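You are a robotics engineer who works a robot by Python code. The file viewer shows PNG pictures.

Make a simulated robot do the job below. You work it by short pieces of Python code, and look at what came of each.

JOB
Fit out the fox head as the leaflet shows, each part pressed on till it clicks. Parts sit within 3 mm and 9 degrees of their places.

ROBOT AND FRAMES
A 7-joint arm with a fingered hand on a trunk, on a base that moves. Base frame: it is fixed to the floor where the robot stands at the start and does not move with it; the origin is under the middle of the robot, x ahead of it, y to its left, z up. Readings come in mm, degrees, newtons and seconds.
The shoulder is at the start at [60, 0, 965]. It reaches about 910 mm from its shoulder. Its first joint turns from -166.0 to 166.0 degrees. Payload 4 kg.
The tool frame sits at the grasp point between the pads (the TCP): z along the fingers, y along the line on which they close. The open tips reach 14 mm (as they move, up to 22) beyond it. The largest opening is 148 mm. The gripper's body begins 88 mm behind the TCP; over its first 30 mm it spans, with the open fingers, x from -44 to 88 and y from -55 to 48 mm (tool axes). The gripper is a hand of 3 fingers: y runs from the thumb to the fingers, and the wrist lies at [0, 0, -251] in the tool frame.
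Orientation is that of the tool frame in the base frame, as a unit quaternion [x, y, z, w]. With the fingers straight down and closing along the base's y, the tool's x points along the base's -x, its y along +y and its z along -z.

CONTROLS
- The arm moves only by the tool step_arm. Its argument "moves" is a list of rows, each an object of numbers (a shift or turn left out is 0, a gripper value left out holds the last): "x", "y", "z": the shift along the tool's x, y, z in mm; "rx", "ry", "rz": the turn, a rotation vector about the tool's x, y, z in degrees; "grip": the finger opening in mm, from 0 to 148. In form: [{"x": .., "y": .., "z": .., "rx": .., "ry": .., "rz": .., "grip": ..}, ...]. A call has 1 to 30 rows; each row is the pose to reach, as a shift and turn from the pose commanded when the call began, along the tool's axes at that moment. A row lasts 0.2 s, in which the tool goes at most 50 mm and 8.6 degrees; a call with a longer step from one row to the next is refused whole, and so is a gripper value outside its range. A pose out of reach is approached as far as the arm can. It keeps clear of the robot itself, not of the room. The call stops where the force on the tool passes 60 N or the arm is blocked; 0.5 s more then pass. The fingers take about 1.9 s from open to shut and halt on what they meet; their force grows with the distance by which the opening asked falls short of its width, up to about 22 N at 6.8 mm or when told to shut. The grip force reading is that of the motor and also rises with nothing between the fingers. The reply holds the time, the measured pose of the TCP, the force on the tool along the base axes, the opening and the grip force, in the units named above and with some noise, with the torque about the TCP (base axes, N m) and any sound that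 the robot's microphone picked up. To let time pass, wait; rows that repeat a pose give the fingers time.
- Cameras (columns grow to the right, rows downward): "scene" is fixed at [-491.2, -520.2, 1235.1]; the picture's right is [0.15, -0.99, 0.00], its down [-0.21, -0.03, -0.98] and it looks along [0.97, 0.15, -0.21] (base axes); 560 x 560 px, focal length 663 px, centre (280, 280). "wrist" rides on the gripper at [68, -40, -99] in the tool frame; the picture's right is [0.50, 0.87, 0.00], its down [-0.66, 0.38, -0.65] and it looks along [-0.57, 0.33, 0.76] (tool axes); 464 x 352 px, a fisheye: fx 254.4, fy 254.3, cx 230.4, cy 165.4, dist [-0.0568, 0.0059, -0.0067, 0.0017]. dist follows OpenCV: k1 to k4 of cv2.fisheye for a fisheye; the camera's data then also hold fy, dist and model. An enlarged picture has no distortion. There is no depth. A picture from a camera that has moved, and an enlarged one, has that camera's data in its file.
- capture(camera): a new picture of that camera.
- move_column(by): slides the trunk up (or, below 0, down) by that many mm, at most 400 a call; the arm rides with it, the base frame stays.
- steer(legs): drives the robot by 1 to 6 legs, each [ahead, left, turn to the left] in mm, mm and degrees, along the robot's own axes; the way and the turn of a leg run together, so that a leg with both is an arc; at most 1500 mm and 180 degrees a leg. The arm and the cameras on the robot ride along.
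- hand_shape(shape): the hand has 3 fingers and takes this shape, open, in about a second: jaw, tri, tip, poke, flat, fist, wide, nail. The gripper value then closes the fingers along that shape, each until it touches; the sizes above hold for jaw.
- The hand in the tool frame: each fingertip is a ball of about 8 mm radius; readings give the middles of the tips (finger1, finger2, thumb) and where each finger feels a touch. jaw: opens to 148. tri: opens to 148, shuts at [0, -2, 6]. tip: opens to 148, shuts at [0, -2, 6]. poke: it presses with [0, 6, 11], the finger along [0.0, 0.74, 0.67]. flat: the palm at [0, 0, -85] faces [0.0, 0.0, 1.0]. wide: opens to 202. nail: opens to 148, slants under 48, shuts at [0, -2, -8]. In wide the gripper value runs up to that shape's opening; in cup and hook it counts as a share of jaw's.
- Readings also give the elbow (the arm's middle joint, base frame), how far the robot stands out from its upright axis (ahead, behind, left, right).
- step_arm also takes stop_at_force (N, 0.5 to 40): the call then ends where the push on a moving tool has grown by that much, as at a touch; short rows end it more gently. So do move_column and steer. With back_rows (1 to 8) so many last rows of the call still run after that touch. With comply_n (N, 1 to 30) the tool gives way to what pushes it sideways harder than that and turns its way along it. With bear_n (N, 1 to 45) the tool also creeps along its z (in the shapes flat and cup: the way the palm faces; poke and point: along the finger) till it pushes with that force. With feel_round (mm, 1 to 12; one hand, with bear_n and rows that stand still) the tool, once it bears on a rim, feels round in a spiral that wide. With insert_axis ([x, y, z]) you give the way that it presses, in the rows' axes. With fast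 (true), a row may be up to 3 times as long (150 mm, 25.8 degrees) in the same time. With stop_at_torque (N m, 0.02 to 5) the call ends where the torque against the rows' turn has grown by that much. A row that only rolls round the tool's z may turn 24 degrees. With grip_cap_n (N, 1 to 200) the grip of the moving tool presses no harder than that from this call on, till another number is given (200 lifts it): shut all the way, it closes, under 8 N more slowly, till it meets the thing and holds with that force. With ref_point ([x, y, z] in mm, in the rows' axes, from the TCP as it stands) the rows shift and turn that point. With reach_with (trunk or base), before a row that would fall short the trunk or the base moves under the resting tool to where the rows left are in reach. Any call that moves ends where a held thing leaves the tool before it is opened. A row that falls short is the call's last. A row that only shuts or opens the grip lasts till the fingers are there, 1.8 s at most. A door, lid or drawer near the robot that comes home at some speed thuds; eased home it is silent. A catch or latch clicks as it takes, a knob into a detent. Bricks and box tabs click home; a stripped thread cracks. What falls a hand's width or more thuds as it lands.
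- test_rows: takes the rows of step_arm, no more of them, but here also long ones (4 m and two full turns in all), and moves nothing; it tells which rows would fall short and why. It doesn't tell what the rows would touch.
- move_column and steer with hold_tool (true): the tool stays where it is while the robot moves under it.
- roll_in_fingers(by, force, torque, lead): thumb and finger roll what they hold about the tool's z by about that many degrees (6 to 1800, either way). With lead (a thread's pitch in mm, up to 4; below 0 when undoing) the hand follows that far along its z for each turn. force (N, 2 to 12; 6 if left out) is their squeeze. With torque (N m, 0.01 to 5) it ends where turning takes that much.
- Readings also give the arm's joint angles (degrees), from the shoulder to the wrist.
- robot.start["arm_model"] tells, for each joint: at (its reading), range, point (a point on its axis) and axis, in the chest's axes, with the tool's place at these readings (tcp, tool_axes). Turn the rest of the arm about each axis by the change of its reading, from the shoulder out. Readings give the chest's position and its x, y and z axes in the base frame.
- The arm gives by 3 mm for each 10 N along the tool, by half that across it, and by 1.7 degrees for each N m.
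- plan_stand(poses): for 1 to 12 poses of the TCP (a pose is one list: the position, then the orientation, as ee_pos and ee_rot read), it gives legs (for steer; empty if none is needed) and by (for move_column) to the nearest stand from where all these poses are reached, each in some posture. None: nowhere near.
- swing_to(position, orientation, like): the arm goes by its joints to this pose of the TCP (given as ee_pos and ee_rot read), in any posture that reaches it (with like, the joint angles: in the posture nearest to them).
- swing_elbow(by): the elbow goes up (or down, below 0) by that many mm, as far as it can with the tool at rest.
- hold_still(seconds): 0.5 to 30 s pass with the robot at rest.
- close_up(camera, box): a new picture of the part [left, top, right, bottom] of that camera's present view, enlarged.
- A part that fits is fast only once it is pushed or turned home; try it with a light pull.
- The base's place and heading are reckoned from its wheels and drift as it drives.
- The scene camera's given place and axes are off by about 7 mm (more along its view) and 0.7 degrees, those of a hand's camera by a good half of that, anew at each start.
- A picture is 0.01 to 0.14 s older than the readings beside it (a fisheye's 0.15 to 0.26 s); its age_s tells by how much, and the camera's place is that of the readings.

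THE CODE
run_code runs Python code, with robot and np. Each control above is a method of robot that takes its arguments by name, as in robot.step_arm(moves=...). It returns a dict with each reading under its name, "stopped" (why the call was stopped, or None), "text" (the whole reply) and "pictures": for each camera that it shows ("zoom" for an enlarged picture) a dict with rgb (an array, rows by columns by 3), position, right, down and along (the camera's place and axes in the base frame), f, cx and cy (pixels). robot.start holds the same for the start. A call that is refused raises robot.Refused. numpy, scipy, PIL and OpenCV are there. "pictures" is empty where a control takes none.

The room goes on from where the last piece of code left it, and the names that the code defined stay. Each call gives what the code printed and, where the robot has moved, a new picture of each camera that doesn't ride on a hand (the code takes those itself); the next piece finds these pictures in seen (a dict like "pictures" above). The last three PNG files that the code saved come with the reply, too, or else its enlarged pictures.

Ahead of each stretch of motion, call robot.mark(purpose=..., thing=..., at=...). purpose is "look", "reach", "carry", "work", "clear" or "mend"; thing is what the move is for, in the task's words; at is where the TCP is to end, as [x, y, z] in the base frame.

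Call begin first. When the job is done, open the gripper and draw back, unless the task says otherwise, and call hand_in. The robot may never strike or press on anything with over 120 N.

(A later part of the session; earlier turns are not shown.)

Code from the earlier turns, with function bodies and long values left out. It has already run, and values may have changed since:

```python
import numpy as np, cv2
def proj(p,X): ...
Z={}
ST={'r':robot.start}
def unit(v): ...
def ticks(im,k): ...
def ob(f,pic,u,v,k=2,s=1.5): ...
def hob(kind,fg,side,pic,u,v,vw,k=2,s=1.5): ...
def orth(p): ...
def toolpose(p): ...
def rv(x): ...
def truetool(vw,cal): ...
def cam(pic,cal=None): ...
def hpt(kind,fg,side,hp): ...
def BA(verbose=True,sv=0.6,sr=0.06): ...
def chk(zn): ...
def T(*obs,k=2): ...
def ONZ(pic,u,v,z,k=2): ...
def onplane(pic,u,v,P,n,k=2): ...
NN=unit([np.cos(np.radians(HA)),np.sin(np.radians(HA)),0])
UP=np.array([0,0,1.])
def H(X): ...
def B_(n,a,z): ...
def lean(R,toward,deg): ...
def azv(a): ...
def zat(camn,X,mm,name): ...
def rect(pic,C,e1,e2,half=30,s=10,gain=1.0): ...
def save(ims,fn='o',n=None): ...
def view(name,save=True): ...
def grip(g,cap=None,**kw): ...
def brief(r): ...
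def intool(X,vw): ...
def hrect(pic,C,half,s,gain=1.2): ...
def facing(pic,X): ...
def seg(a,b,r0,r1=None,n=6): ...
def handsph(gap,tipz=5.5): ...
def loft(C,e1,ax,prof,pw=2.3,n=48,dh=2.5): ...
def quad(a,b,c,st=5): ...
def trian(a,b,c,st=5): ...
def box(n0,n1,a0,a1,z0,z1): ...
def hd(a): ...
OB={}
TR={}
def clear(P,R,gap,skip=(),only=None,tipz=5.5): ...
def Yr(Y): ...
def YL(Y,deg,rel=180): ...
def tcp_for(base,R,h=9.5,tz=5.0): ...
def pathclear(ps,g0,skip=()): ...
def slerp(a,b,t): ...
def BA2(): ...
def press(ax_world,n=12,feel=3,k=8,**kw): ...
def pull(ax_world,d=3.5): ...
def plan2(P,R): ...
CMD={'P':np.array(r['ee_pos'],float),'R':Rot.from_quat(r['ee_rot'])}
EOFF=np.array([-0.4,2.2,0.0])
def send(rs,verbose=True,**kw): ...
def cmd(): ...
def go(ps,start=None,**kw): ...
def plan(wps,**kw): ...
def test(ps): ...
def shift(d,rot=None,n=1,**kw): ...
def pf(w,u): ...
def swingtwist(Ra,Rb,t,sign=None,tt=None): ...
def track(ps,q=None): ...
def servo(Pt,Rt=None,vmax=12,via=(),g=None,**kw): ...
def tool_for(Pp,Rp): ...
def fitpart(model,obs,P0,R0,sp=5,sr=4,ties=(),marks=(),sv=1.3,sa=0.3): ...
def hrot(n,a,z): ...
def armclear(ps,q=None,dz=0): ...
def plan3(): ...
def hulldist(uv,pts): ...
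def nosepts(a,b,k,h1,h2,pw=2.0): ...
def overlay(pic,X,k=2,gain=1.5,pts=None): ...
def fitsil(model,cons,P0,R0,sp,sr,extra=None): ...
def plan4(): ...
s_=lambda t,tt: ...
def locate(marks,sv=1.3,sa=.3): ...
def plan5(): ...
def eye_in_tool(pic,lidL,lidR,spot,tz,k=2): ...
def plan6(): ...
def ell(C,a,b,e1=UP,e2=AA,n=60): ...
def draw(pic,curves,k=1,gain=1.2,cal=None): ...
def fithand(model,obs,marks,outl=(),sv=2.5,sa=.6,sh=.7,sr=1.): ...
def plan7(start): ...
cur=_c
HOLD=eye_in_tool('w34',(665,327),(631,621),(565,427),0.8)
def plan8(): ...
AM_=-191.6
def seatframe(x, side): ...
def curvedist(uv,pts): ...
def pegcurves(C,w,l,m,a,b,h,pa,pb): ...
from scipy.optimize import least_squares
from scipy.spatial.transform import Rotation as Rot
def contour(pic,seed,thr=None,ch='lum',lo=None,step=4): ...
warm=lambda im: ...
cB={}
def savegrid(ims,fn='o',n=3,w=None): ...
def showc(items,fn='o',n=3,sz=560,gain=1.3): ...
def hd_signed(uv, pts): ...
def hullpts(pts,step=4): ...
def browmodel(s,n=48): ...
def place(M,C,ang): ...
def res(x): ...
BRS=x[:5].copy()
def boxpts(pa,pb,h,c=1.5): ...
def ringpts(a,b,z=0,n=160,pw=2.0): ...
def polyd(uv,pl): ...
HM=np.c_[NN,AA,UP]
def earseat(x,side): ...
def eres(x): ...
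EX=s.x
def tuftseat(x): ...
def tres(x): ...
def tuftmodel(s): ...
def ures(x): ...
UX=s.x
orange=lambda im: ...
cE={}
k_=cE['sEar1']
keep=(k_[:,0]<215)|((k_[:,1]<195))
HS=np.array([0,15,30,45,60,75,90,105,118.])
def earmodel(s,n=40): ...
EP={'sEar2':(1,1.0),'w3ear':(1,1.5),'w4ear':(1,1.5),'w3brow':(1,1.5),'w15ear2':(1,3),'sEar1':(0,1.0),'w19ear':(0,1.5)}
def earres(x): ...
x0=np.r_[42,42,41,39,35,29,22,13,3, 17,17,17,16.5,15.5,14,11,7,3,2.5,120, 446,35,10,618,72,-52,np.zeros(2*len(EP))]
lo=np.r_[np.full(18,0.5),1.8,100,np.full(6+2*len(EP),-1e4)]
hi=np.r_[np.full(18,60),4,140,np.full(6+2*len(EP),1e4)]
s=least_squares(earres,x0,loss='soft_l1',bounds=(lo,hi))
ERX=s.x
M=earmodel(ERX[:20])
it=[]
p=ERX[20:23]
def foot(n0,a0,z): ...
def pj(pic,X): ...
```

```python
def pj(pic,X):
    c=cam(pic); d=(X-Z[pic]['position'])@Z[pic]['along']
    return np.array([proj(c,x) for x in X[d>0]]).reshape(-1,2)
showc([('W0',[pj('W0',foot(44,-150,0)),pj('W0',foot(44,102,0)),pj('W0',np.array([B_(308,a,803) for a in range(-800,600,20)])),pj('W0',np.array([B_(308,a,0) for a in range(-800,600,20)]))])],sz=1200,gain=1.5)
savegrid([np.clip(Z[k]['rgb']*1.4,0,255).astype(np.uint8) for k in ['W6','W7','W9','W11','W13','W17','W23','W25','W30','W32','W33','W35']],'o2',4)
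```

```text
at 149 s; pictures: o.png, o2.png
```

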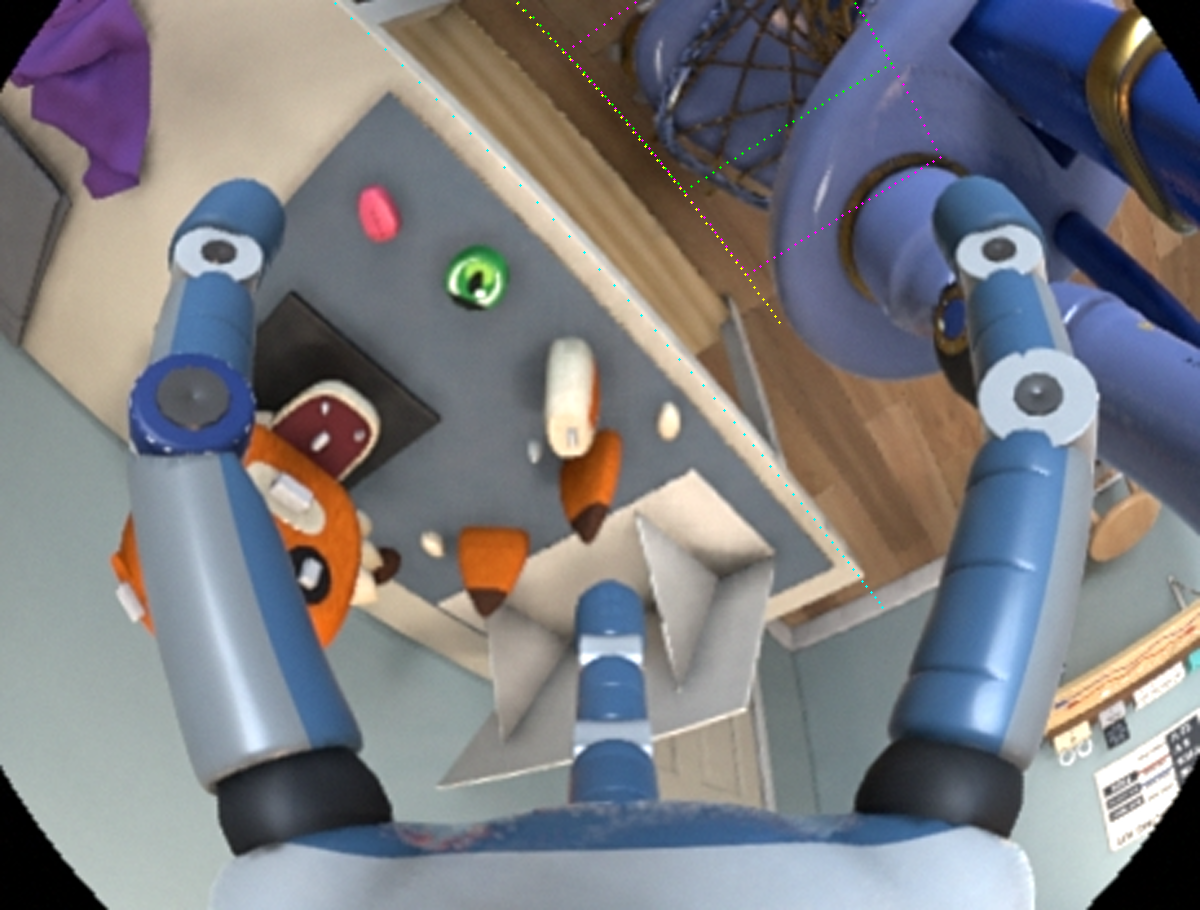

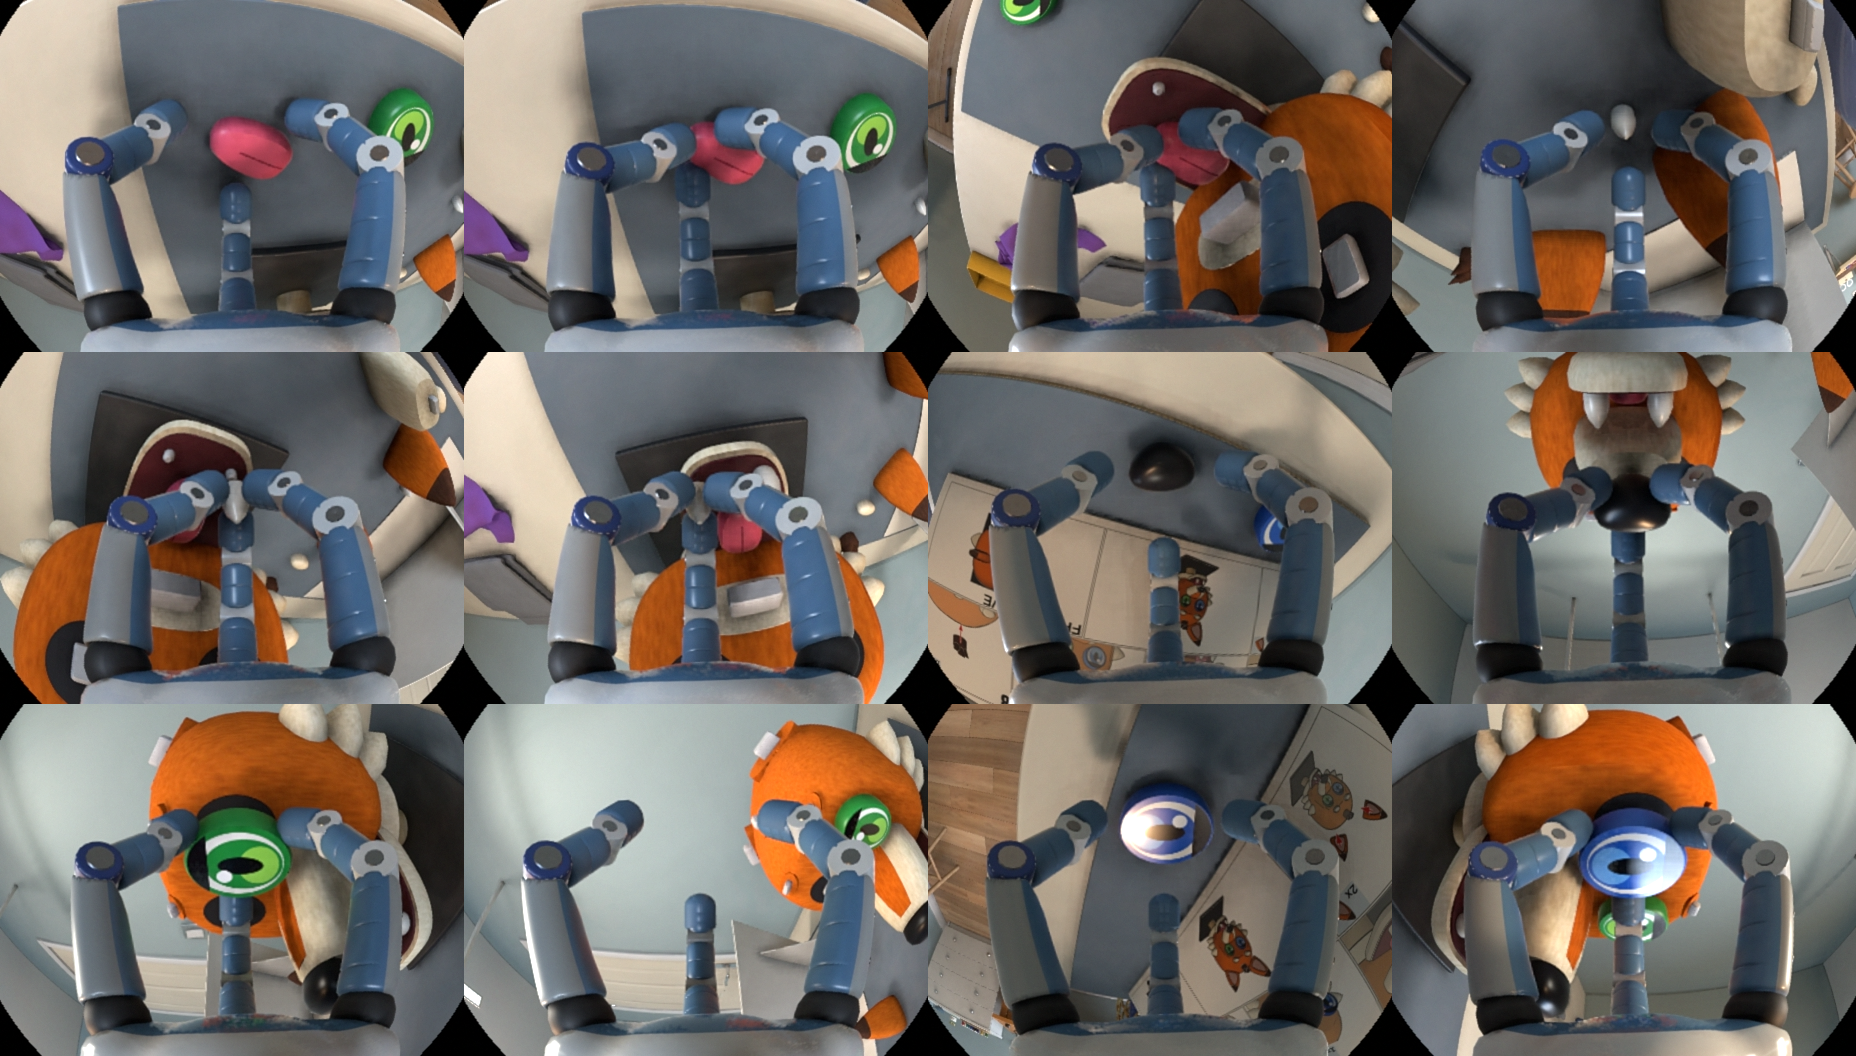

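```python
AMD=robot.start['arm_model']
_at=np.array(AMD['at']); _pt=np.array(AMD['point']); _ax=np.array(AMD['axis']); _ax/=np.linalg.norm(_ax,axis=1)[:,None]
_rg=np.array(AMD['range']); _tcp=np.array(AMD['tcp']); _R0=Rot.from_matrix(np.array(AMD['tool_axes']).T).as_matrix()
def chest(r=None):
    r=r or ST['r']; 
    k=[x for x in r if 'chest' in x]; 
    return np.array(r[[x for x in k if 'pos' in x][0]],float), np.array(r[[x for x in k if 'ax' in x][0]],float).T
print([x for x in ST['r'].keys()])
def FK(q,ch=None):
    Cp,Cr=ch or chest(); Rm=Cr.copy(); t=Cp.copy(); pts=[];axs=[]
    for i in range(7):
        pts.append(Rm@_pt[i]+t); axs.append(Rm@_ax[i])
        Ri=Rot.from_rotvec(_ax[i]*np.radians(q[i]-_at[i])).as_matrix()
        t=t+Rm@(_pt[i]-Ri@_pt[i]); Rm=Rm@Ri
    return Rm@_tcp+t, Rot.from_matrix(Rm@_R0), np.array(pts), np.array(axs)
def IK(P,R,q0,ch=None,like=None,it=60,wl=0.1):
    q=np.array(q0,float)
    for _ in range(it):
        p,r,pts,axs=FK(q,ch); e=np.r_[P-p,(R*r.inv()).as_rotvec()*300]
        J=np.r_[np.cross(axs,p-pts).T,axs.T*300]*np.pi/180
        Ji=J.T@np.linalg.inv(J@J.T+0.02*np.eye(6)); dq=Ji@e
        if like is not None: dq+=(np.eye(7)-np.linalg.pinv(J)@J)@(np.array(like)-q)*wl*3
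        m=abs(dq).max(); dq*=min(1,10/max(m,1e-9)); q=np.clip(q+dq,_rg[:,0],_rg[:,1])
        if m<0.02: break
    p,r,_,_=FK(q,ch)
    return q,np.linalg.norm(P-p)+np.degrees((R*r.inv()).magnitude())
qn=np.array(ST['r']['joint angles'] if 'joint angles' in ST['r'] else ST['r']['joint_angles']); print(qn,H(FK(qn)[0]),H(FK(qn)[2][3]))
P,R=cmd(); Pr=P-NN*45+UP*10
qr,e=IK(Pr,R,qn); print(qr.round(),e)
Ph=B_(362,45,885); Rb=Yr(-35)
for like in ([20,-20,0,140,0,60,15],[-20,-25,-30,140,0,60,30],[-40,-30,-50,140,-10,50,30]):
    qh,e=IK(Ph,Rb,like,like=like); print('like',qh.round(),round(e,1))
    for t in np.linspace(0,1,9):
        q=qr+(qh-qr)*t; p,r,pts,_=FK(q)
        print('  ',H(p).round(),'z',(HM.T@r.as_matrix()[:,2]).round(2),'elbow',H(pts[3]).round(),'wrist',H(pts[5]).round(), clear(p,r,60) if like[0]==20 else '')
```

```text
['stopped', 'text', 'time_s', 'ee_pos', 'ee_rot', 'ft_force', 'mean force', 'ft_torque', 'finger_gap', 'gripper_force', 'shape', 'fingertips', 'touch', 'joint angles', 'elbow', "joints allow a turn about the tool's z of", 'trunk travel left (down, up)', 'robot x, y, heading', 'stands out', 'chest position', 'chest axes', 'pictures']
[ -74.   -77.  -112.8  130.6  -52.6  -34.1   -6.6] [ 570.4 -147.6 1015.9] [  37.2 -223.2 1154.8]
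[ -64.  -76. -112.  137.  -58.  -31.   -4.] 8.488769108418887e-06
like [ 14.  11.   2. 145.  -1.  24.  23.] 0.0
   [ 522. -146. 1026.] z [1. 0. 0.] elbow [ -17. -207. 1161.] wrist [ 272. -146. 1022.] {'snoutm': (29.1, 'ft')}
   [ 501. -177. 1108.] z [ 1.  -0.1 -0. ] elbow [ -52. -166. 1230.] wrist [ 251. -162. 1111.] {}
   [ 486. -173. 1165.] z [ 1.  -0.1 -0.1] elbow [ -69. -110. 1293.] wrist [ 237. -147. 1188.] {}
   [ 481. -146. 1186.] z [ 1.  -0.1 -0.2] elbow [ -63.  -49. 1347.] wrist [ 239. -111. 1242.] {}
   [ 484. -111. 1168.] z [ 0.9 -0.2 -0.4] elbow [ -34.    9. 1388.] wrist [ 258.  -67. 1268.] {}
   [ 482.  -77. 1113.] z [ 0.8 -0.2 -0.6] elbow [  13.   56. 1416.] wrist [ 289.  -26. 1265.] {}
   [ 464.  -44. 1035.] z [ 0.6 -0.2 -0.8] elbow [  73.   85. 1430.] wrist [ 322.    6. 1236.] {}
   [423.  -6. 952.] z [ 0.3 -0.1 -0.9] elbow [ 138.   93. 1429.] wrist [ 348.   28. 1189.] {'ear1': (24.9, 'f1')}
   [362.  45. 885.] z [ 0. -0. -1.] elbow [ 200.   79. 1416.] wrist [ 362.   45. 1136.] {'ear1': (22.2, 'f1')}
like [-10.  12. -23. 145.  11.  25.  11.] 0.0
   [ 522. -146. 1026.] z [1. 0. 0.] elbow [ -17. -207. 1161.] wrist [ 272. -146. 1022.] 
   [ 509. -168. 1082.] z [ 1.  -0.  -0.1] elbow [ -39. -173. 1229.] wrist [ 259. -158. 1098.] 
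   [ 499. -165. 1122.] z [ 1.  -0.1 -0.2] elbow [ -47. -128. 1291.] wrist [ 252. -146. 1164.] 
   [ 494. -142. 1136.] z [ 0.9 -0.1 -0.3] elbow [ -39.  -75. 1344.] wrist [ 257. -117. 1213.] 
   [ 491. -109. 1122.] z [ 0.9 -0.1 -0.5] elbow [ -13.  -22. 1386.] wrist [ 273.  -79. 1241.] 
   [ 483.  -74. 1079.] z [ 0.7 -0.1 -0.7] elbow [  28.   27. 1414.] wrist [ 297.  -39. 1244.] 
   [ 462.  -37. 1018.] z [ 0.6 -0.1 -0.8] elbow [  81.   67. 1429.] wrist [ 324.   -4. 1225.] 
   [421.   1. 948.] z [ 0.3 -0.1 -0.9] elbow [ 142.   94. 1429.] wrist [ 348.   24. 1186.] 
   [362.  45. 885.] z [ 0. -0. -1.] elbow [ 206.  105. 1415.] wrist [ 362.   45. 1136.] 
like [-20.  13. -33. 145.  17.  25.   5.] 0.0
   [ 522. -146. 1026.] z [1. 0. 0.] elbow [ -17. -207. 1161.] wrist [ 272. -146. 1022.] 
   [ 512. -164. 1071.] z [ 1.  -0.  -0.1] elbow [ -33. -176. 1229.] wrist [ 262. -156. 1092.] 
   [ 503. -160. 1102.] z [ 1.  -0.1 -0.2] elbow [ -36. -134. 1291.] wrist [ 259. -145. 1154.] 
   [ 498. -139. 1112.] z [ 0.9 -0.1 -0.3] elbow [ -26.  -84. 1344.] wrist [ 264. -118. 1201.] 
   [ 493. -107. 1098.] z [ 0.8 -0.1 -0.5] elbow [  -1.  -32. 1386.] wrist [ 280.  -82. 1228.] 
   [ 481.  -71. 1061.] z [ 0.7 -0.1 -0.7] elbow [  39.   18. 1415.] wrist [ 302.  -43. 1233.] 
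   [ 458.  -35. 1006.] z [ 0.5 -0.1 -0.8] elbow [  89.   62. 1429.] wrist [ 327.   -8. 1218.] 
   [419.   3. 944.] z [ 0.3 -0.1 -1. ] elbow [ 147.   97. 1428.] wrist [ 349.   22. 1183.] 
   [362.  45. 885.] z [ 0. -0. -1.] elbow [ 209.  119. 1413.] wrist [ 362.   45. 1136.]
at 149 s; pictures: none, as the robot has not moved
```

```python
print({k:(type(v).__name__,getattr(v,'shape',None) or getattr(v,'n',None)) for k,v in OB.items()})
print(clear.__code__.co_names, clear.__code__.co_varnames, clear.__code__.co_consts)
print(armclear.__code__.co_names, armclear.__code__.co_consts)
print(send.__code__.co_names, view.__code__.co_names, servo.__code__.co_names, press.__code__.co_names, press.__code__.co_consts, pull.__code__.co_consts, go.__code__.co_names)
print(CMD, EOFF, HOLD, ST.keys())
```

```text
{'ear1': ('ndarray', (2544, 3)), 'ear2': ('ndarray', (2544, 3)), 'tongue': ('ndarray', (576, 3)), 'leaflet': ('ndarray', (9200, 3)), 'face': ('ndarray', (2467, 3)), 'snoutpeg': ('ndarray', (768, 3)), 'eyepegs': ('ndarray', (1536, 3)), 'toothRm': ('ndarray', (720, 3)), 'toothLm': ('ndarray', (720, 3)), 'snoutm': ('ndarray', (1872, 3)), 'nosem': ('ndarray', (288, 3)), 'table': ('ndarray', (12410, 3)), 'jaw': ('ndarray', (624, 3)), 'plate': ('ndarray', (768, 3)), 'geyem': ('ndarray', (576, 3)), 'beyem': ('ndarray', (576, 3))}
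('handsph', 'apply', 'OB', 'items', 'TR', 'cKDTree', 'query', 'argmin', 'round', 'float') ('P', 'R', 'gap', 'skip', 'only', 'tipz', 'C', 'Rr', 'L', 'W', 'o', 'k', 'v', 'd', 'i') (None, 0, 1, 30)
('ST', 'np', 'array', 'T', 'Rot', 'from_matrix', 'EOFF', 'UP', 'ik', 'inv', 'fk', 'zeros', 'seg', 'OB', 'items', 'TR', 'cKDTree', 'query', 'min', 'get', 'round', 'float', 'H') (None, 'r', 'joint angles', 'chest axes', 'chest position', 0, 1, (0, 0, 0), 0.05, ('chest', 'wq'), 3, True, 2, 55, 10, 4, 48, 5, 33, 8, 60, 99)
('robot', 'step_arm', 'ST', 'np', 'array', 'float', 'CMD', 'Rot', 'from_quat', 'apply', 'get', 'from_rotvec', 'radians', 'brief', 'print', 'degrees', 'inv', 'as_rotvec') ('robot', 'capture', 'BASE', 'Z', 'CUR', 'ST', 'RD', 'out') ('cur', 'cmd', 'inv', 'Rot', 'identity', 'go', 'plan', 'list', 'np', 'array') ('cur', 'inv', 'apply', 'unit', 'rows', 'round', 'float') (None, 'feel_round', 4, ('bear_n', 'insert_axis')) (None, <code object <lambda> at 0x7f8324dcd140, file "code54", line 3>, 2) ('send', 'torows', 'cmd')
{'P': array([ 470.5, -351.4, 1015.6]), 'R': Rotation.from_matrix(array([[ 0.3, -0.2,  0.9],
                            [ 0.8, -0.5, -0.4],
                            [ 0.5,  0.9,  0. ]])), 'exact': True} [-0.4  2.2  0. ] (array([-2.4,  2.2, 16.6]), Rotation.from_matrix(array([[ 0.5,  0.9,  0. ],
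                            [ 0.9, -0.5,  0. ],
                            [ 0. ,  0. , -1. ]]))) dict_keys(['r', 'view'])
at 149 s; pictures: none, as the robot has not moved
```

```python
def densify(M,nring,n,dh=2.5):
    Rg=M.reshape(nring,n,3); o=[]
    for a,b in zip(Rg[:-1],Rg[1:]):
        k=max(1,int(np.linalg.norm(b-a,axis=1).max()/dh)); o+=[a+(b-a)*t/k for t in range(k)]
    top=Rg[-1]; c=top.mean(0); o+=[c+(top-c)*s for s in (1,.66,.33)]
    return np.concatenate(o)
EARM=densify(earmodel(ERX[:20],n=90),9,90); BRM=densify(browmodel(BRS),3,48)
def cone(p0,p1,r0):
    d=unit(p1-p0); e1=unit(np.cross(d,[0,1,0.01])); e2=np.cross(d,e1); t=np.linspace(0,2*np.pi,20,endpoint=False)
    return np.concatenate([p0+(p1-p0)*s+r0*(1-s)*(np.cos(t)[:,None]*e1+np.sin(t)[:,None]*e2) for s in np.linspace(0,1,14)])
M,Tp=tuftmodel(UX[4:14]); TUM=np.concatenate([densify(M,3,48)]+[cone(np.array([0,t[1]*.55,24.]),t,10) for t in Tp])
def setob(k,v): OB[k]=v; TR.pop(k,None)
setob('ear1',place(EARM,B_(ERX[20],ERX[21],809),ERX[22])); setob('ear2',place(EARM,B_(ERX[23],ERX[24],809),ERX[25]))
setob('tuft',place(TUM,B_(UX[0],UX[1],809),UX[3])); setob('brow2',place(BRM,B_(686.5,33.8,809),80))
u=np.random.RandomState(0).randn(40000,3); u/=((abs(u)**2.6).sum(1)**(1/2.6))[:,None]; hp=u*[122,108,102]+[681,AM_,992]; hp[:,0]=np.maximum(hp[:,0],585)
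setob('head',hp@HM.T)
for side in (1,-1):
    C,M=earseat(EX,side); setob('earseat%d'%side,np.concatenate([C+ringpts(41*s,16*s,z,80,2.9)@M.T for s,z in ((1,0),(1,-5),(.6,0))]+[C+ringpts(15.5,4,z,40,4)@M.T for z in (3,7,11,14)]))
for k in ['tongue','snoutpeg','eyepegs']: OB.pop(k,None)
setob('cheek',np.array([B_(n,AM_+s*a,z) for s in (1,-1) for n in range(640,700,6) for a in range(90,140,6) for z in range(890,985,6)]))
P,R=cmd()
robot.mark(purpose='clear',thing='blue eye',at=list(map(float,P-NN*45+UP*62)))
send([dict(grip=66)])
go(plan([(P-NN*45+UP*4,R,66)],vmax=25))
r=robot.move_column(by=58); ST['r']=r; print(r['text'][:600])
CMD['P']=CMD['P']+UP*58; print(H(cmd()[0]),H(np.array(r['ee_pos'])))
zat('scene',B_(575,-190,1020),85,'sEyes')
```

```text
time_s: 150.0 | ee_pos: [470.6, -352.4, 1015.3] | ee_rot: [0.665, 0.224, 0.54, 0.465] | ft_force: [-0.6, -0.2, 0.4] | mean force: [1.42, -0.49, 0.31] | ft_torque: [0.06, -0.03, 0.0] | finger_gap: 66.4 | gripper_force: 0.0 | fingertips: [[34.4, 21.3, 6.4], [-35.7, 20.0, 6.5], [-0.6, -39.8, 4.4]]
   reading-cmd [ 0.1 -1.  -0.3] [0. 0. 0.] q [-73.8, -77.1, -112.8, 130.7, -52.7, -34.1, -6.6]
time_s: 151.1 | ee_pos: [430.6, -333.8, 1020.4] | ee_rot: [0.665, 0.224, 0.54, 0.465] | ft_force: [-0.2, 0.3, -0.1] | ft_torque: [0.01, 0.0, -0.01] | finger_gap: 66.8 | gripper_force: 0.0 | fingertips: [[36.3, 21.9, 5.9], [-36.3, 19.5, 6.9], [-0.6, -39.8, 4.4]]
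   reading-cmd [1.8 0.6 0.8] [0. 0. 0.] q [-67.9, -71.1, -116.8, 136.3, -61.3, -38.1, 1.9]
time_s: 152.3
ee_pos: [429.2, -333.6, 1077.8]
ee_rot: [0.665, 0.224, 0.54, 0.465]
ft_force: [0.5, -0.3, -0.5]
ft_torque: [0.0, 0.02, 0.03]
finger_gap: 66.8
gripper_force: 0.0
shape: jaw
fingertips: [[36.3, 21.9, 5.9], [-36.3, 19.5, 6.9], [-0.6, -39.8, 4.4]]
joint angles: [-68.2, -69.9, -116.9, 136.4, -61.2, -38.8, 2.9]
elbow: [-70.9, -193.2, 1252.6]
trunk travel left (down, up): [-589.0, 1.0]
robot x, y, heading: [79.1, 78.2, -23.3]
stands out: [504.0, 329.0, 320.0, 377.0]
chest position: [78.3, 81.8, 1151.8]
chest axes: [[0.9195, -0.3932, 0.0], [0.3932, 0.9195, 0.0001], [-0.0001, -0.0001, 1.0
[ 522.2 -145.7 1077.6] [ 523.4 -146.7 1077.8]
at 152 s; pictures: scene, 364_zoom.png
```

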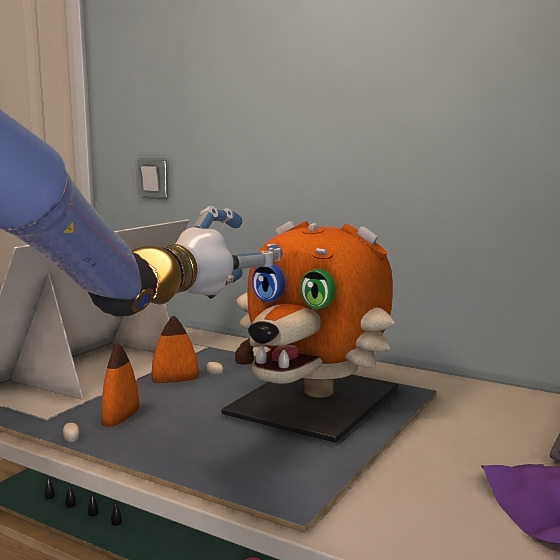

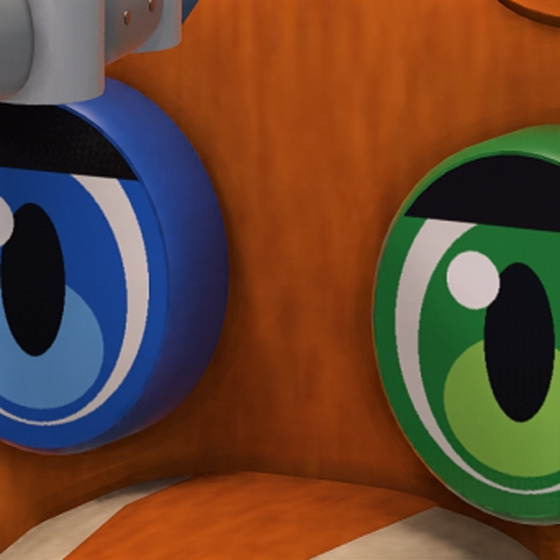

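```python
view('W37')
zat('scene',B_(447,40,865),75,'sEar1b')
qn=np.array(ST['r']['joint angles'])
Ph=B_(372,38,965); Rb=Yr(-35)
like=[14,5,0,140,0,30,22]
qh,e=IK(Ph,Rb,like,like=like); print('like',qh.round(),round(e,1))
for t in np.linspace(0,1,9):
    q=qn+(qh-qn)*t; p,r,pts,_=FK(q)
    print('  ',H(p).round(),'z',(HM.T@r.as_matrix()[:,2]).round(2),'elbow',H(pts[3]).round(),'wrist',H(pts[5]).round(), clear(p,r,66))
# grasp geometry for the brow
def gripsolve(poly,ang_t,guess=(0,0,22),rb=8):
    # poly: closed 2D outline in part frame; ang_t: direction of thumb (deg) in part frame
    def dist(p):
        return hd_signed(p[None],poly)[0] if False else np.linalg.norm(poly-p,axis=1).min()
    def f(x): return [dist(x[:2]+x[2]*np.array([np.cos(np.radians(ang_t+d)),np.sin(np.radians(ang_t+d))]))-rb for d in (0,120,240)]
    s=least_squares(f,guess); x=s.x; ob_=[]
    for d in (0,120,240):
        u=np.array([np.cos(np.radians(ang_t+d)),np.sin(np.radians(ang_t+d))]); p=x[:2]+x[2]*u; j=np.linalg.norm(poly-p,axis=1).argmin(); nrm=unit(p-poly[j])
        ob_.append(round(np.degrees(np.arctan2(u[0]*nrm[1]-u[1]*nrm[0],u@nrm))))
    return x.round(1),ob_
pl=ringpts(18.5,11,0,2000)[:,:2]
for a in (90,75,60,45,30,15,0): print(a,gripsolve(pl,a))
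```

```text
like [ 13.   9.   1. 142.  -0.  30.  21.] 0.0
   [ 524. -146. 1078.] z [ 1. -0.  0.] elbow [   7. -205. 1252.] wrist [ 273. -146. 1074.] {}
   [ 509. -180. 1158.] z [ 1.  -0.1 -0. ] elbow [ -29. -163. 1313.] wrist [ 259. -162. 1162.] {}
   [ 495. -181. 1215.] z [ 1.  -0.1 -0.1] elbow [ -48. -109. 1368.] wrist [ 248. -150. 1239.] {}
   [ 490. -159. 1239.] z [ 1.  -0.2 -0.2] elbow [ -46.  -49. 1415.] wrist [ 249. -118. 1296.] {}
   [ 489. -126. 1225.] z [ 0.9 -0.2 -0.4] elbow [ -23.    8. 1452.] wrist [ 265.  -76. 1326.] {}
   [ 486.  -92. 1177.] z [ 0.8 -0.2 -0.6] elbow [  18.   54. 1476.] wrist [ 294.  -36. 1328.] {}
   [ 468.  -57. 1106.] z [ 0.6 -0.2 -0.8] elbow [  71.   83. 1489.] wrist [ 326.   -3. 1306.] {}
   [ 429.  -16. 1028.] z [ 0.3 -0.1 -0.9] elbow [ 130.   93. 1489.] wrist [ 354.   21. 1265.] {}
   [372.  38. 965.] z [ 0.  0. -1.] elbow [ 186.   83. 1479.] wrist [ 372.   38. 1216.] {'leaflet': (21.1, 'cam')}
90 (array([ 0. , -2.7, 21.7]), [0, 25, -25])
75 (array([-3.6, -1.9, 21.6]), [12, 15, -27])
60 (array([-5. ,  0. , 21.5]), [21, 0, -21])
45 (array([-3.6,  1.9, 21.6]), [27, -15, -12])
30 (array([ 0. ,  2.7, 21.7]), [25, -25, 0])
15 (array([ 3.6,  1.9, 21.6]), [15, -26, 12])
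0 (array([ 5. , -0. , 21.5]), [0, -22, 22])
at 152 s; pictures: W37.png
```

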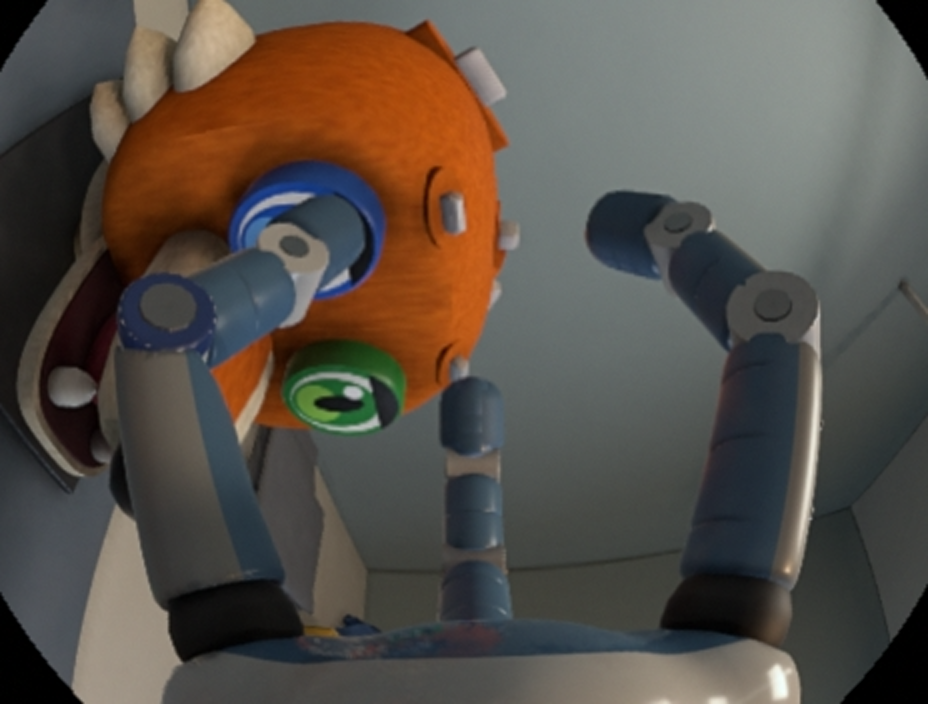

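```python
zat('wrist',B_(587,-150,1072),25,'w37b'); zat('wrist',B_(641,AM_,1098),28,'w37t'); zat('wrist',B_(681,-122,1086),50,'w37e')
Ph=B_(366,22,950); Rb=Yr(-35)
print(clear(Ph,Rb,66))
qh,e=IK(Ph,Rb,like,like=like); print(qh.round())
robot.mark(purpose='reach',thing='brow',at=list(map(float,B_(356,51,826))))
r=robot.swing_to(position=list(map(float,Ph)),orientation=list(map(float,Rb.as_quat())),like=list(map(float,qh))); ST['r']=r
print(r['text'][:700])
CMD['P']=Ph.copy(); CMD['R']=Rb
print(np.array(r['ee_pos'])-Ph, np.degrees((Rot.from_quat(r['ee_rot'])*Rb.inv()).as_rotvec()))
view('W38')
```

```text
{}
[ 16.  11.  -0. 143.   0.  26.  18.]
time_s: 155.5
ee_pos: [346.6, -118.1, 949.0]
ee_rot: [0.959, 0.283, 0.002, 0.001]
ft_force: [-0.5, 0.1, 0.1]
ft_torque: [-0.01, 0.01, -0.01]
finger_gap: 66.6
gripper_force: 0.1
shape: jaw
fingertips: [[36.3, 21.9, 5.9], [-36.3, 19.5, 6.9], [-0.6, -39.8, 4.4]]
joint angles: [14.4, 11.3, -1.8, 143.0, 0.8, 25.4, 17.0]
elbow: [214.1, -7.3, 1478.2]
trunk travel left (down, up): [-589.0, 1.0]
robot x, y, heading: [79.1, 78.2, -23.3]
stands out: [396.0, 329.0, 320.0, 323.0]
chest position: [77.7, 80.3, 1153.7]
chest axes: [[0.9195, -0.3932, 0.0], [0.3932, 0.9195, 0.0], [0.0, 0.0, 1.0]]
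[-0.6 -0.2 -1. ] [-0.  -0.3  0.1]
at 155 s; pictures: scene, W38.png
```

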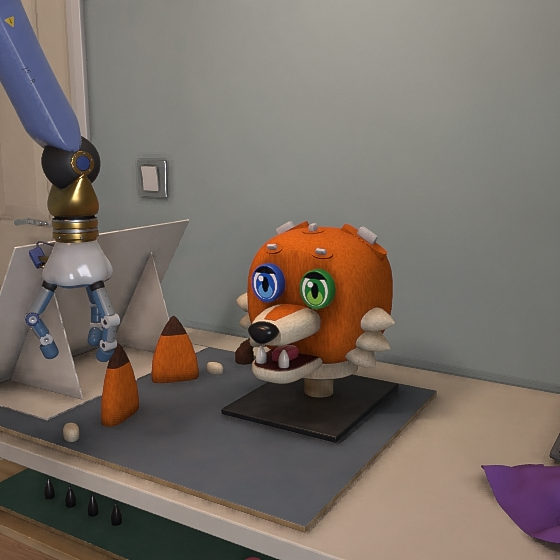

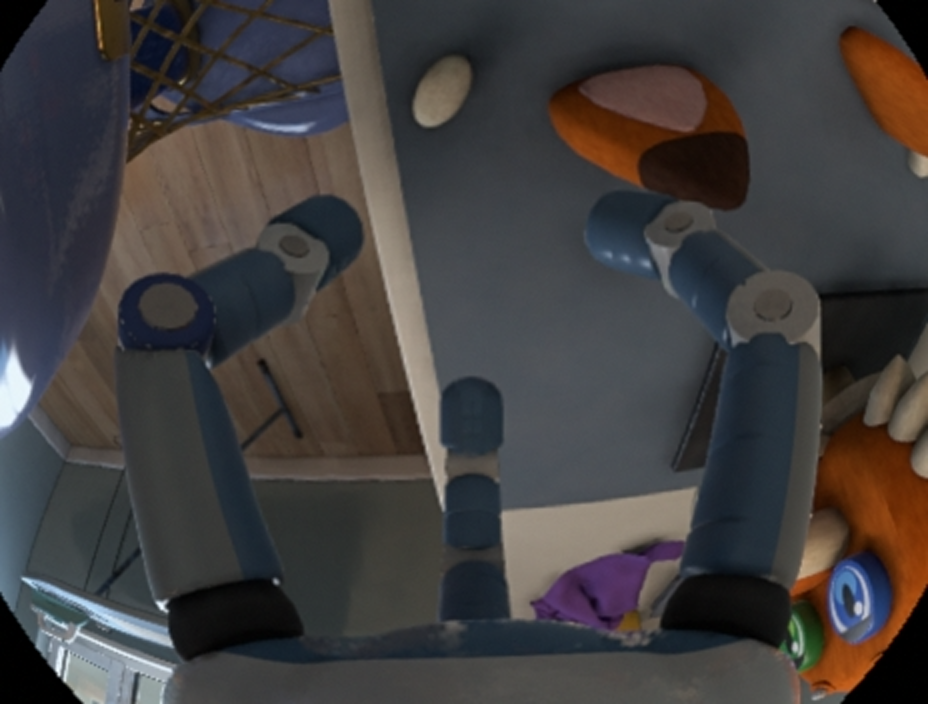

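```python
print(H(ONZ('W38',262,362,0)),H(ONZ('W38',298,435,0)),H(ONZ('W38',400,395,0)))
zat('wrist',B_(356,51,815),28,'w38b'); zat('wrist',B_(447,40,860),75,'w38e')
def fitbrow(pics,x0,z=809,zfree=False):
    def r1(p):
        X=place(browmodel(BRS),B_(p[0],p[1],p[3]),p[2]); r=[(p[3]-z)/(5 if zfree else .01)]
        for pic in pics:
            sc=Z[pic]['f']/np.linalg.norm(X.mean(0)-Z[pic]['position'])
            r+=list(hd_signed(cB[pic],proj(cam(pic),X).T)/sc/.4/np.sqrt(len(cB[pic])/20))
        return r
    s=least_squares(r1,list(x0)+[z],loss='soft_l1'); return s.x.round(1),round(s.cost,1)
cB['w38b']=contour('w38b',(232,232),thr=4,ch=warm)
print(fitbrow(['w38b'],[356,51,55]),fitbrow(['sB1'],[356,51,55]),fitbrow(['w38b','sB1'],[356,51,55],zfree=True))
x,_=fitbrow(['w38b'],[356,51,55])
showc([('w38b',[cB['w38b'],proj(cam('w38b'),place(browmodel(BRS),B_(x[0],x[1],809),x[2])).T]),('w38e',[hullpts(proj(cam('w38e'),OB['ear1']).T)]),('sEar1b',[hullpts(proj(cam('sEar1b'),OB['ear1']).T)]),('w37b',[]),('w37t',[]),('w37e',[])],sz=464)
```

```text
[-335.  -880.5    0. ] [ -339.1 -1252.3     0. ] [   75.4 -1062.7     0. ]
(array([357. ,  49.6,  53.8, 809. ]), np.float64(7.9)) (array([355.8,  50.2,  55.5, 809. ]), np.float64(1.6)) (array([356.6,  50. ,  53.6, 808.9]), np.float64(49.6))
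at 155 s; pictures: o.png
```

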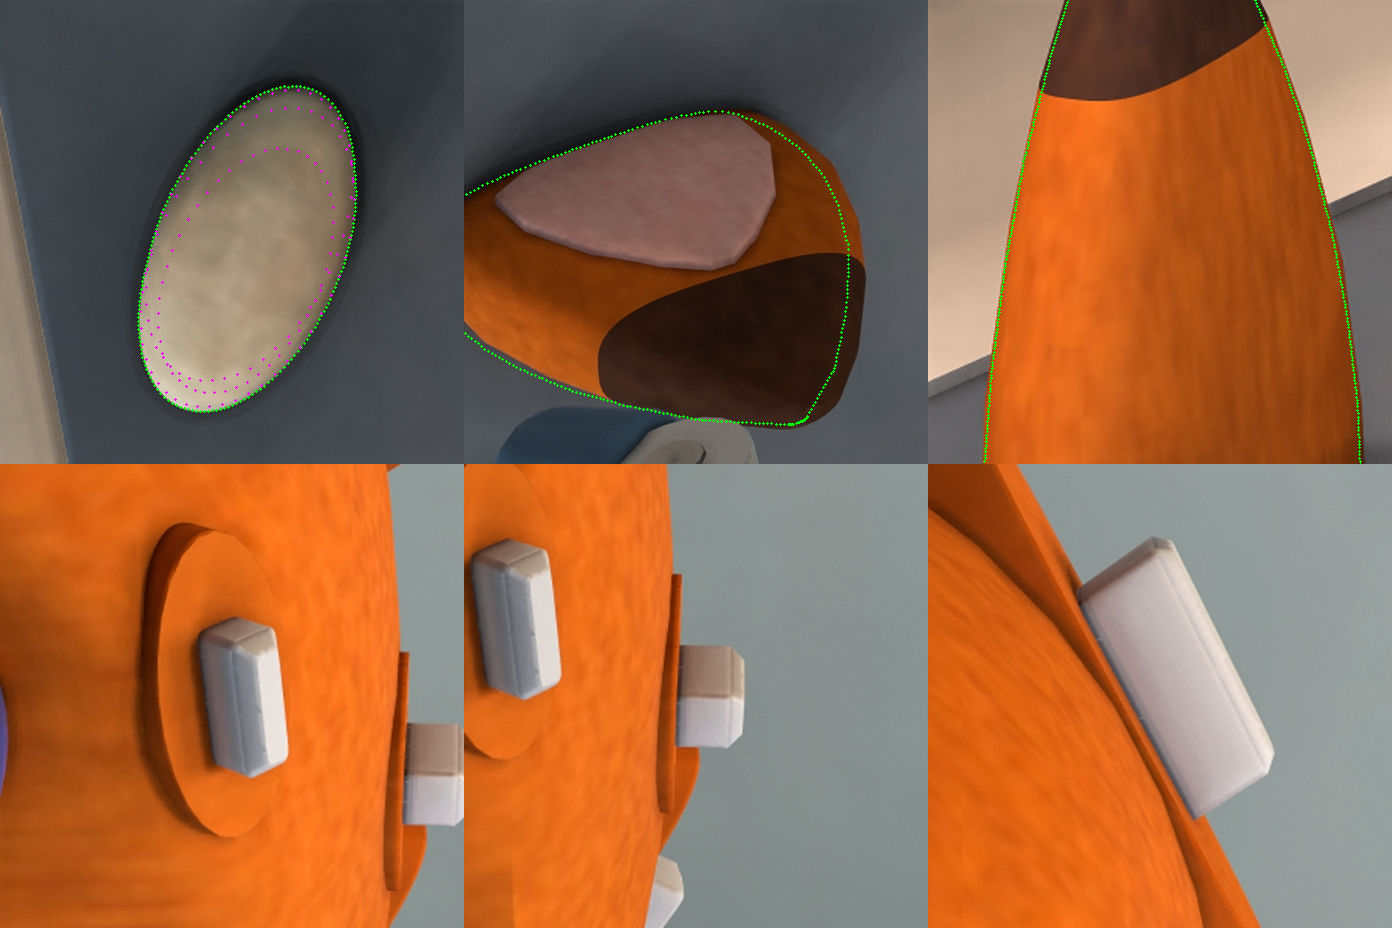

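```python
Rb=Yr(-36); Pg=B_(356.8,49.8,825.7)-2.7*hd(144)
ps=plan([(B_(362,38,890),Rb,52),(Pg+UP*20,Rb,44)],vmax=35)
print(test(ps+[(Pg,Rb,44)])); print(pathclear(ps+[(Pg,Rb,44)],66))
```

```text
6 every row is in reach
None
{'ear1': (15.3, 'f1'), 'table': (2.7, 'ft')}
at 155 s; pictures: scene
```

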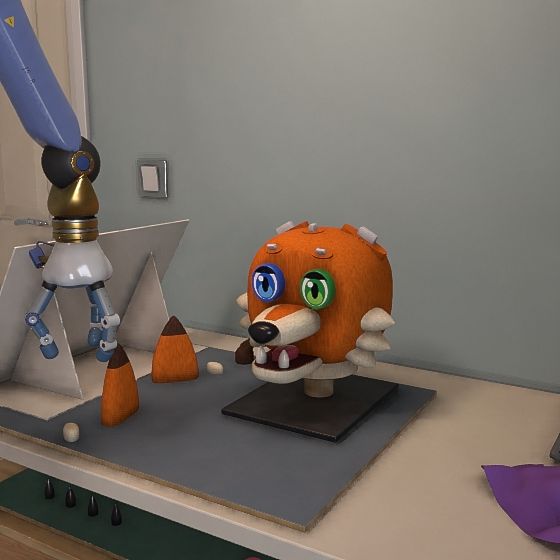

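```python
go(ps)
view('W39',save=False)
zat('wrist',B_(357,50,815),28,'w39b'); zat('scene',B_(357,50,830),50,'s39')
cB['w39b']=contour('w39b',(232,232),thr=4,ch=warm)
print(fitbrow(['w39b'],[356,51,55]),fitbrow(['w39b'],[356,51,55],zfree=True),fitbrow(['w39b','w38b'],[356,51,55],zfree=True))
x,_=fitbrow(['w39b'],[356,51,55])
showc([('w39b',[cB['w39b'],proj(cam('w39b'),place(browmodel(BRS),B_(x[0],x[1],809),x[2])).T]),('s39',[]),('W39',[])],sz=560)
print(H(cur()[0]),H(cmd()[0]),ST['r']['fingertips'])
```

```text
time_s: 156.9 | ee_pos: [350.7, -91.4, 844.9] | ee_rot: [0.961, 0.277, 0.001, 0.0] | ft_force: [0.2, 0.2, -0.8] | ft_torque: [0.03, 0.02, 0.0] | finger_gap: 43.5 | gripper_force: 0.1 | fingertips: [[24.2, 14.0, 4.6], [-24.2, 15.0, 5.9], [0.4, -29.3, 6.0]]
   reading-cmd [-0.3  1.8 -0.8] [ 0.  -0.1  0.4] q [11.2, 32.6, -0.3, 144.9, 3.1, 2.5, 20.2]
(array([357.6,  49.2,  53.6, 809. ]), np.float64(1.4)) (array([357.7,  49.6,  53.8, 809.7]), np.float64(1.0)) (array([357.4,  50.2,  54. , 810.9]), np.float64(11.9))
[359.3  47.2 846.4] [359.   48.2 845.7] [[24.2, 14.0, 4.6], [-24.2, 15.0, 5.9], [0.4, -29.3, 6.0]]
at 157 s; pictures: scene, o.png
```

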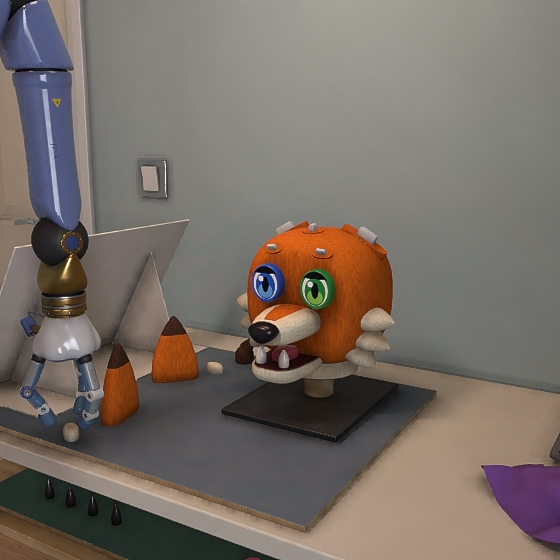

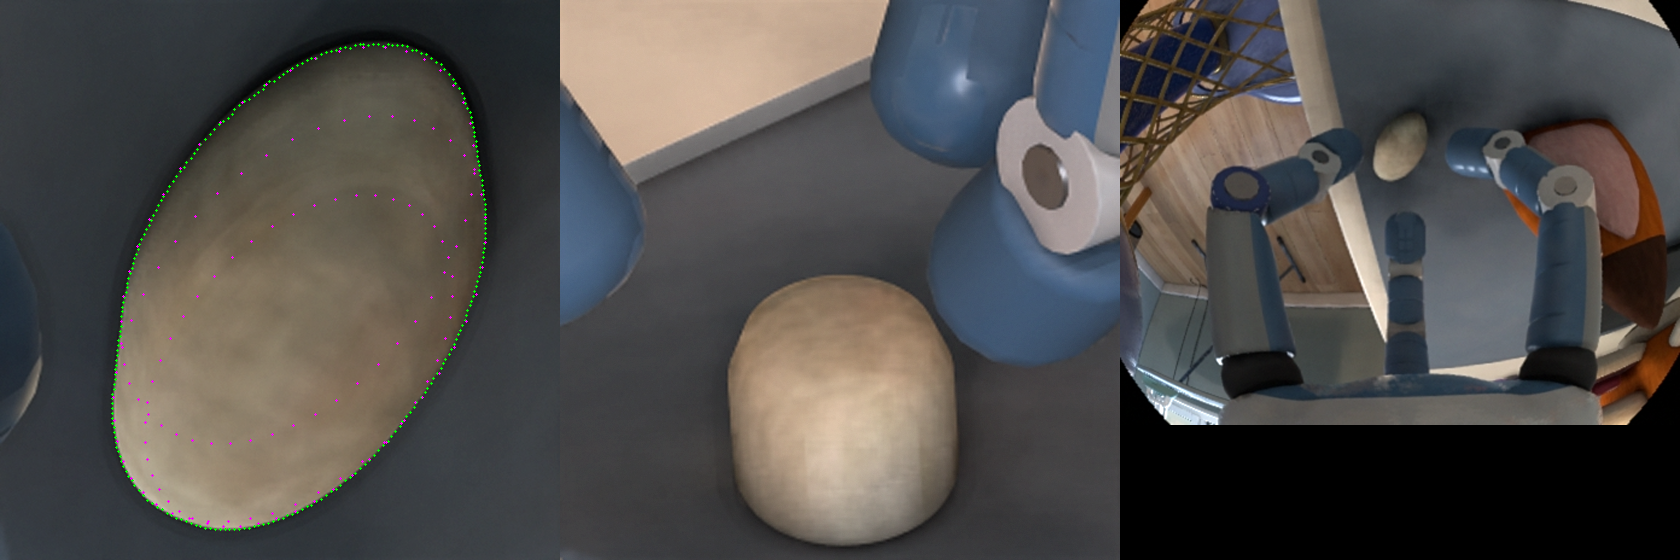

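```python
Pt=B_(359.9,48.0,825.8)
servo(Pt,Yr(-36.2),vmax=12,g=40,stop_at_force=4)
send([dict(grip=0)],grip_cap_n=11)
print(ST['r']['touch'])
view('W40',save=False)
zat('wrist',B_(357,50,817),30,'w40b'); zat('scene',B_(357,50,820),40,'s40')
X=place(browmodel(BRS),B_(357.7,49.6,809.7),53.8)
showc([('w40b',[proj(cam('w40b'),X).T]),('s40',[proj(cam('s40'),place(browmodel(BRS),B_(355.8,50.2,809),55.5)).T])],sz=560)
print(H(cur()[0]),H(cmd()[0]))
```

```text
time_s: 158.2 | ee_pos: [351.2, -92.9, 825.1] | ee_rot: [0.962, 0.272, 0.0, 0.0] | ft_force: [0.1, -0.2, -0.5] | ft_torque: [-0.03, 0.02, 0.02] | finger_gap: 39.0 | gripper_force: 0.0 | fingertips: [[23.7, 13.8, 6.0], [-25.1, 13.8, 6.3], [0.3, -28.5, 6.1]]
   reading-cmd [-0.6 -0.2 -0. ] [-0.1 -0.1  0.2] q [11.5, 37.3, 0.0, 143.6, 3.4, -1.0, 20.4]
time_s: 159.3 | ee_pos: [351.3, -93.0, 825.1] | ee_rot: [0.962, 0.272, 0.0, 0.0] | ft_force: [0.0, 0.4, -0.3] | mean force: [-0.05, -0.19, 0.47] | ft_torque: [-0.01, 0.01, -0.03] | finger_gap: 22.9 | gripper_force: 10.8 | fingertips: [[17.2, 11.0, 5.4], [-16.3, 10.0, 6.5], [-0.2, -18.3, 5.5]] | touch: [[13.9, 5.9, 4.6], [-13.6, 5.5, 7.1], [1.0, -13.1, 5.9]]
   reading-cmd [-0.5 -0.3 -0. ] [-0.1 -0.1  0.2] q [11.4, 37.3, 0.0, 143.6, 3.4, -1.0, 20.4]
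[[13.9, 5.9, 4.6], [-13.6, 5.5, 7.1], [1.0, -13.1, 5.9]]
[361.   48.6 825.4] [359.5  49.  825.1]
at 159 s; pictures: scene, o.png
```

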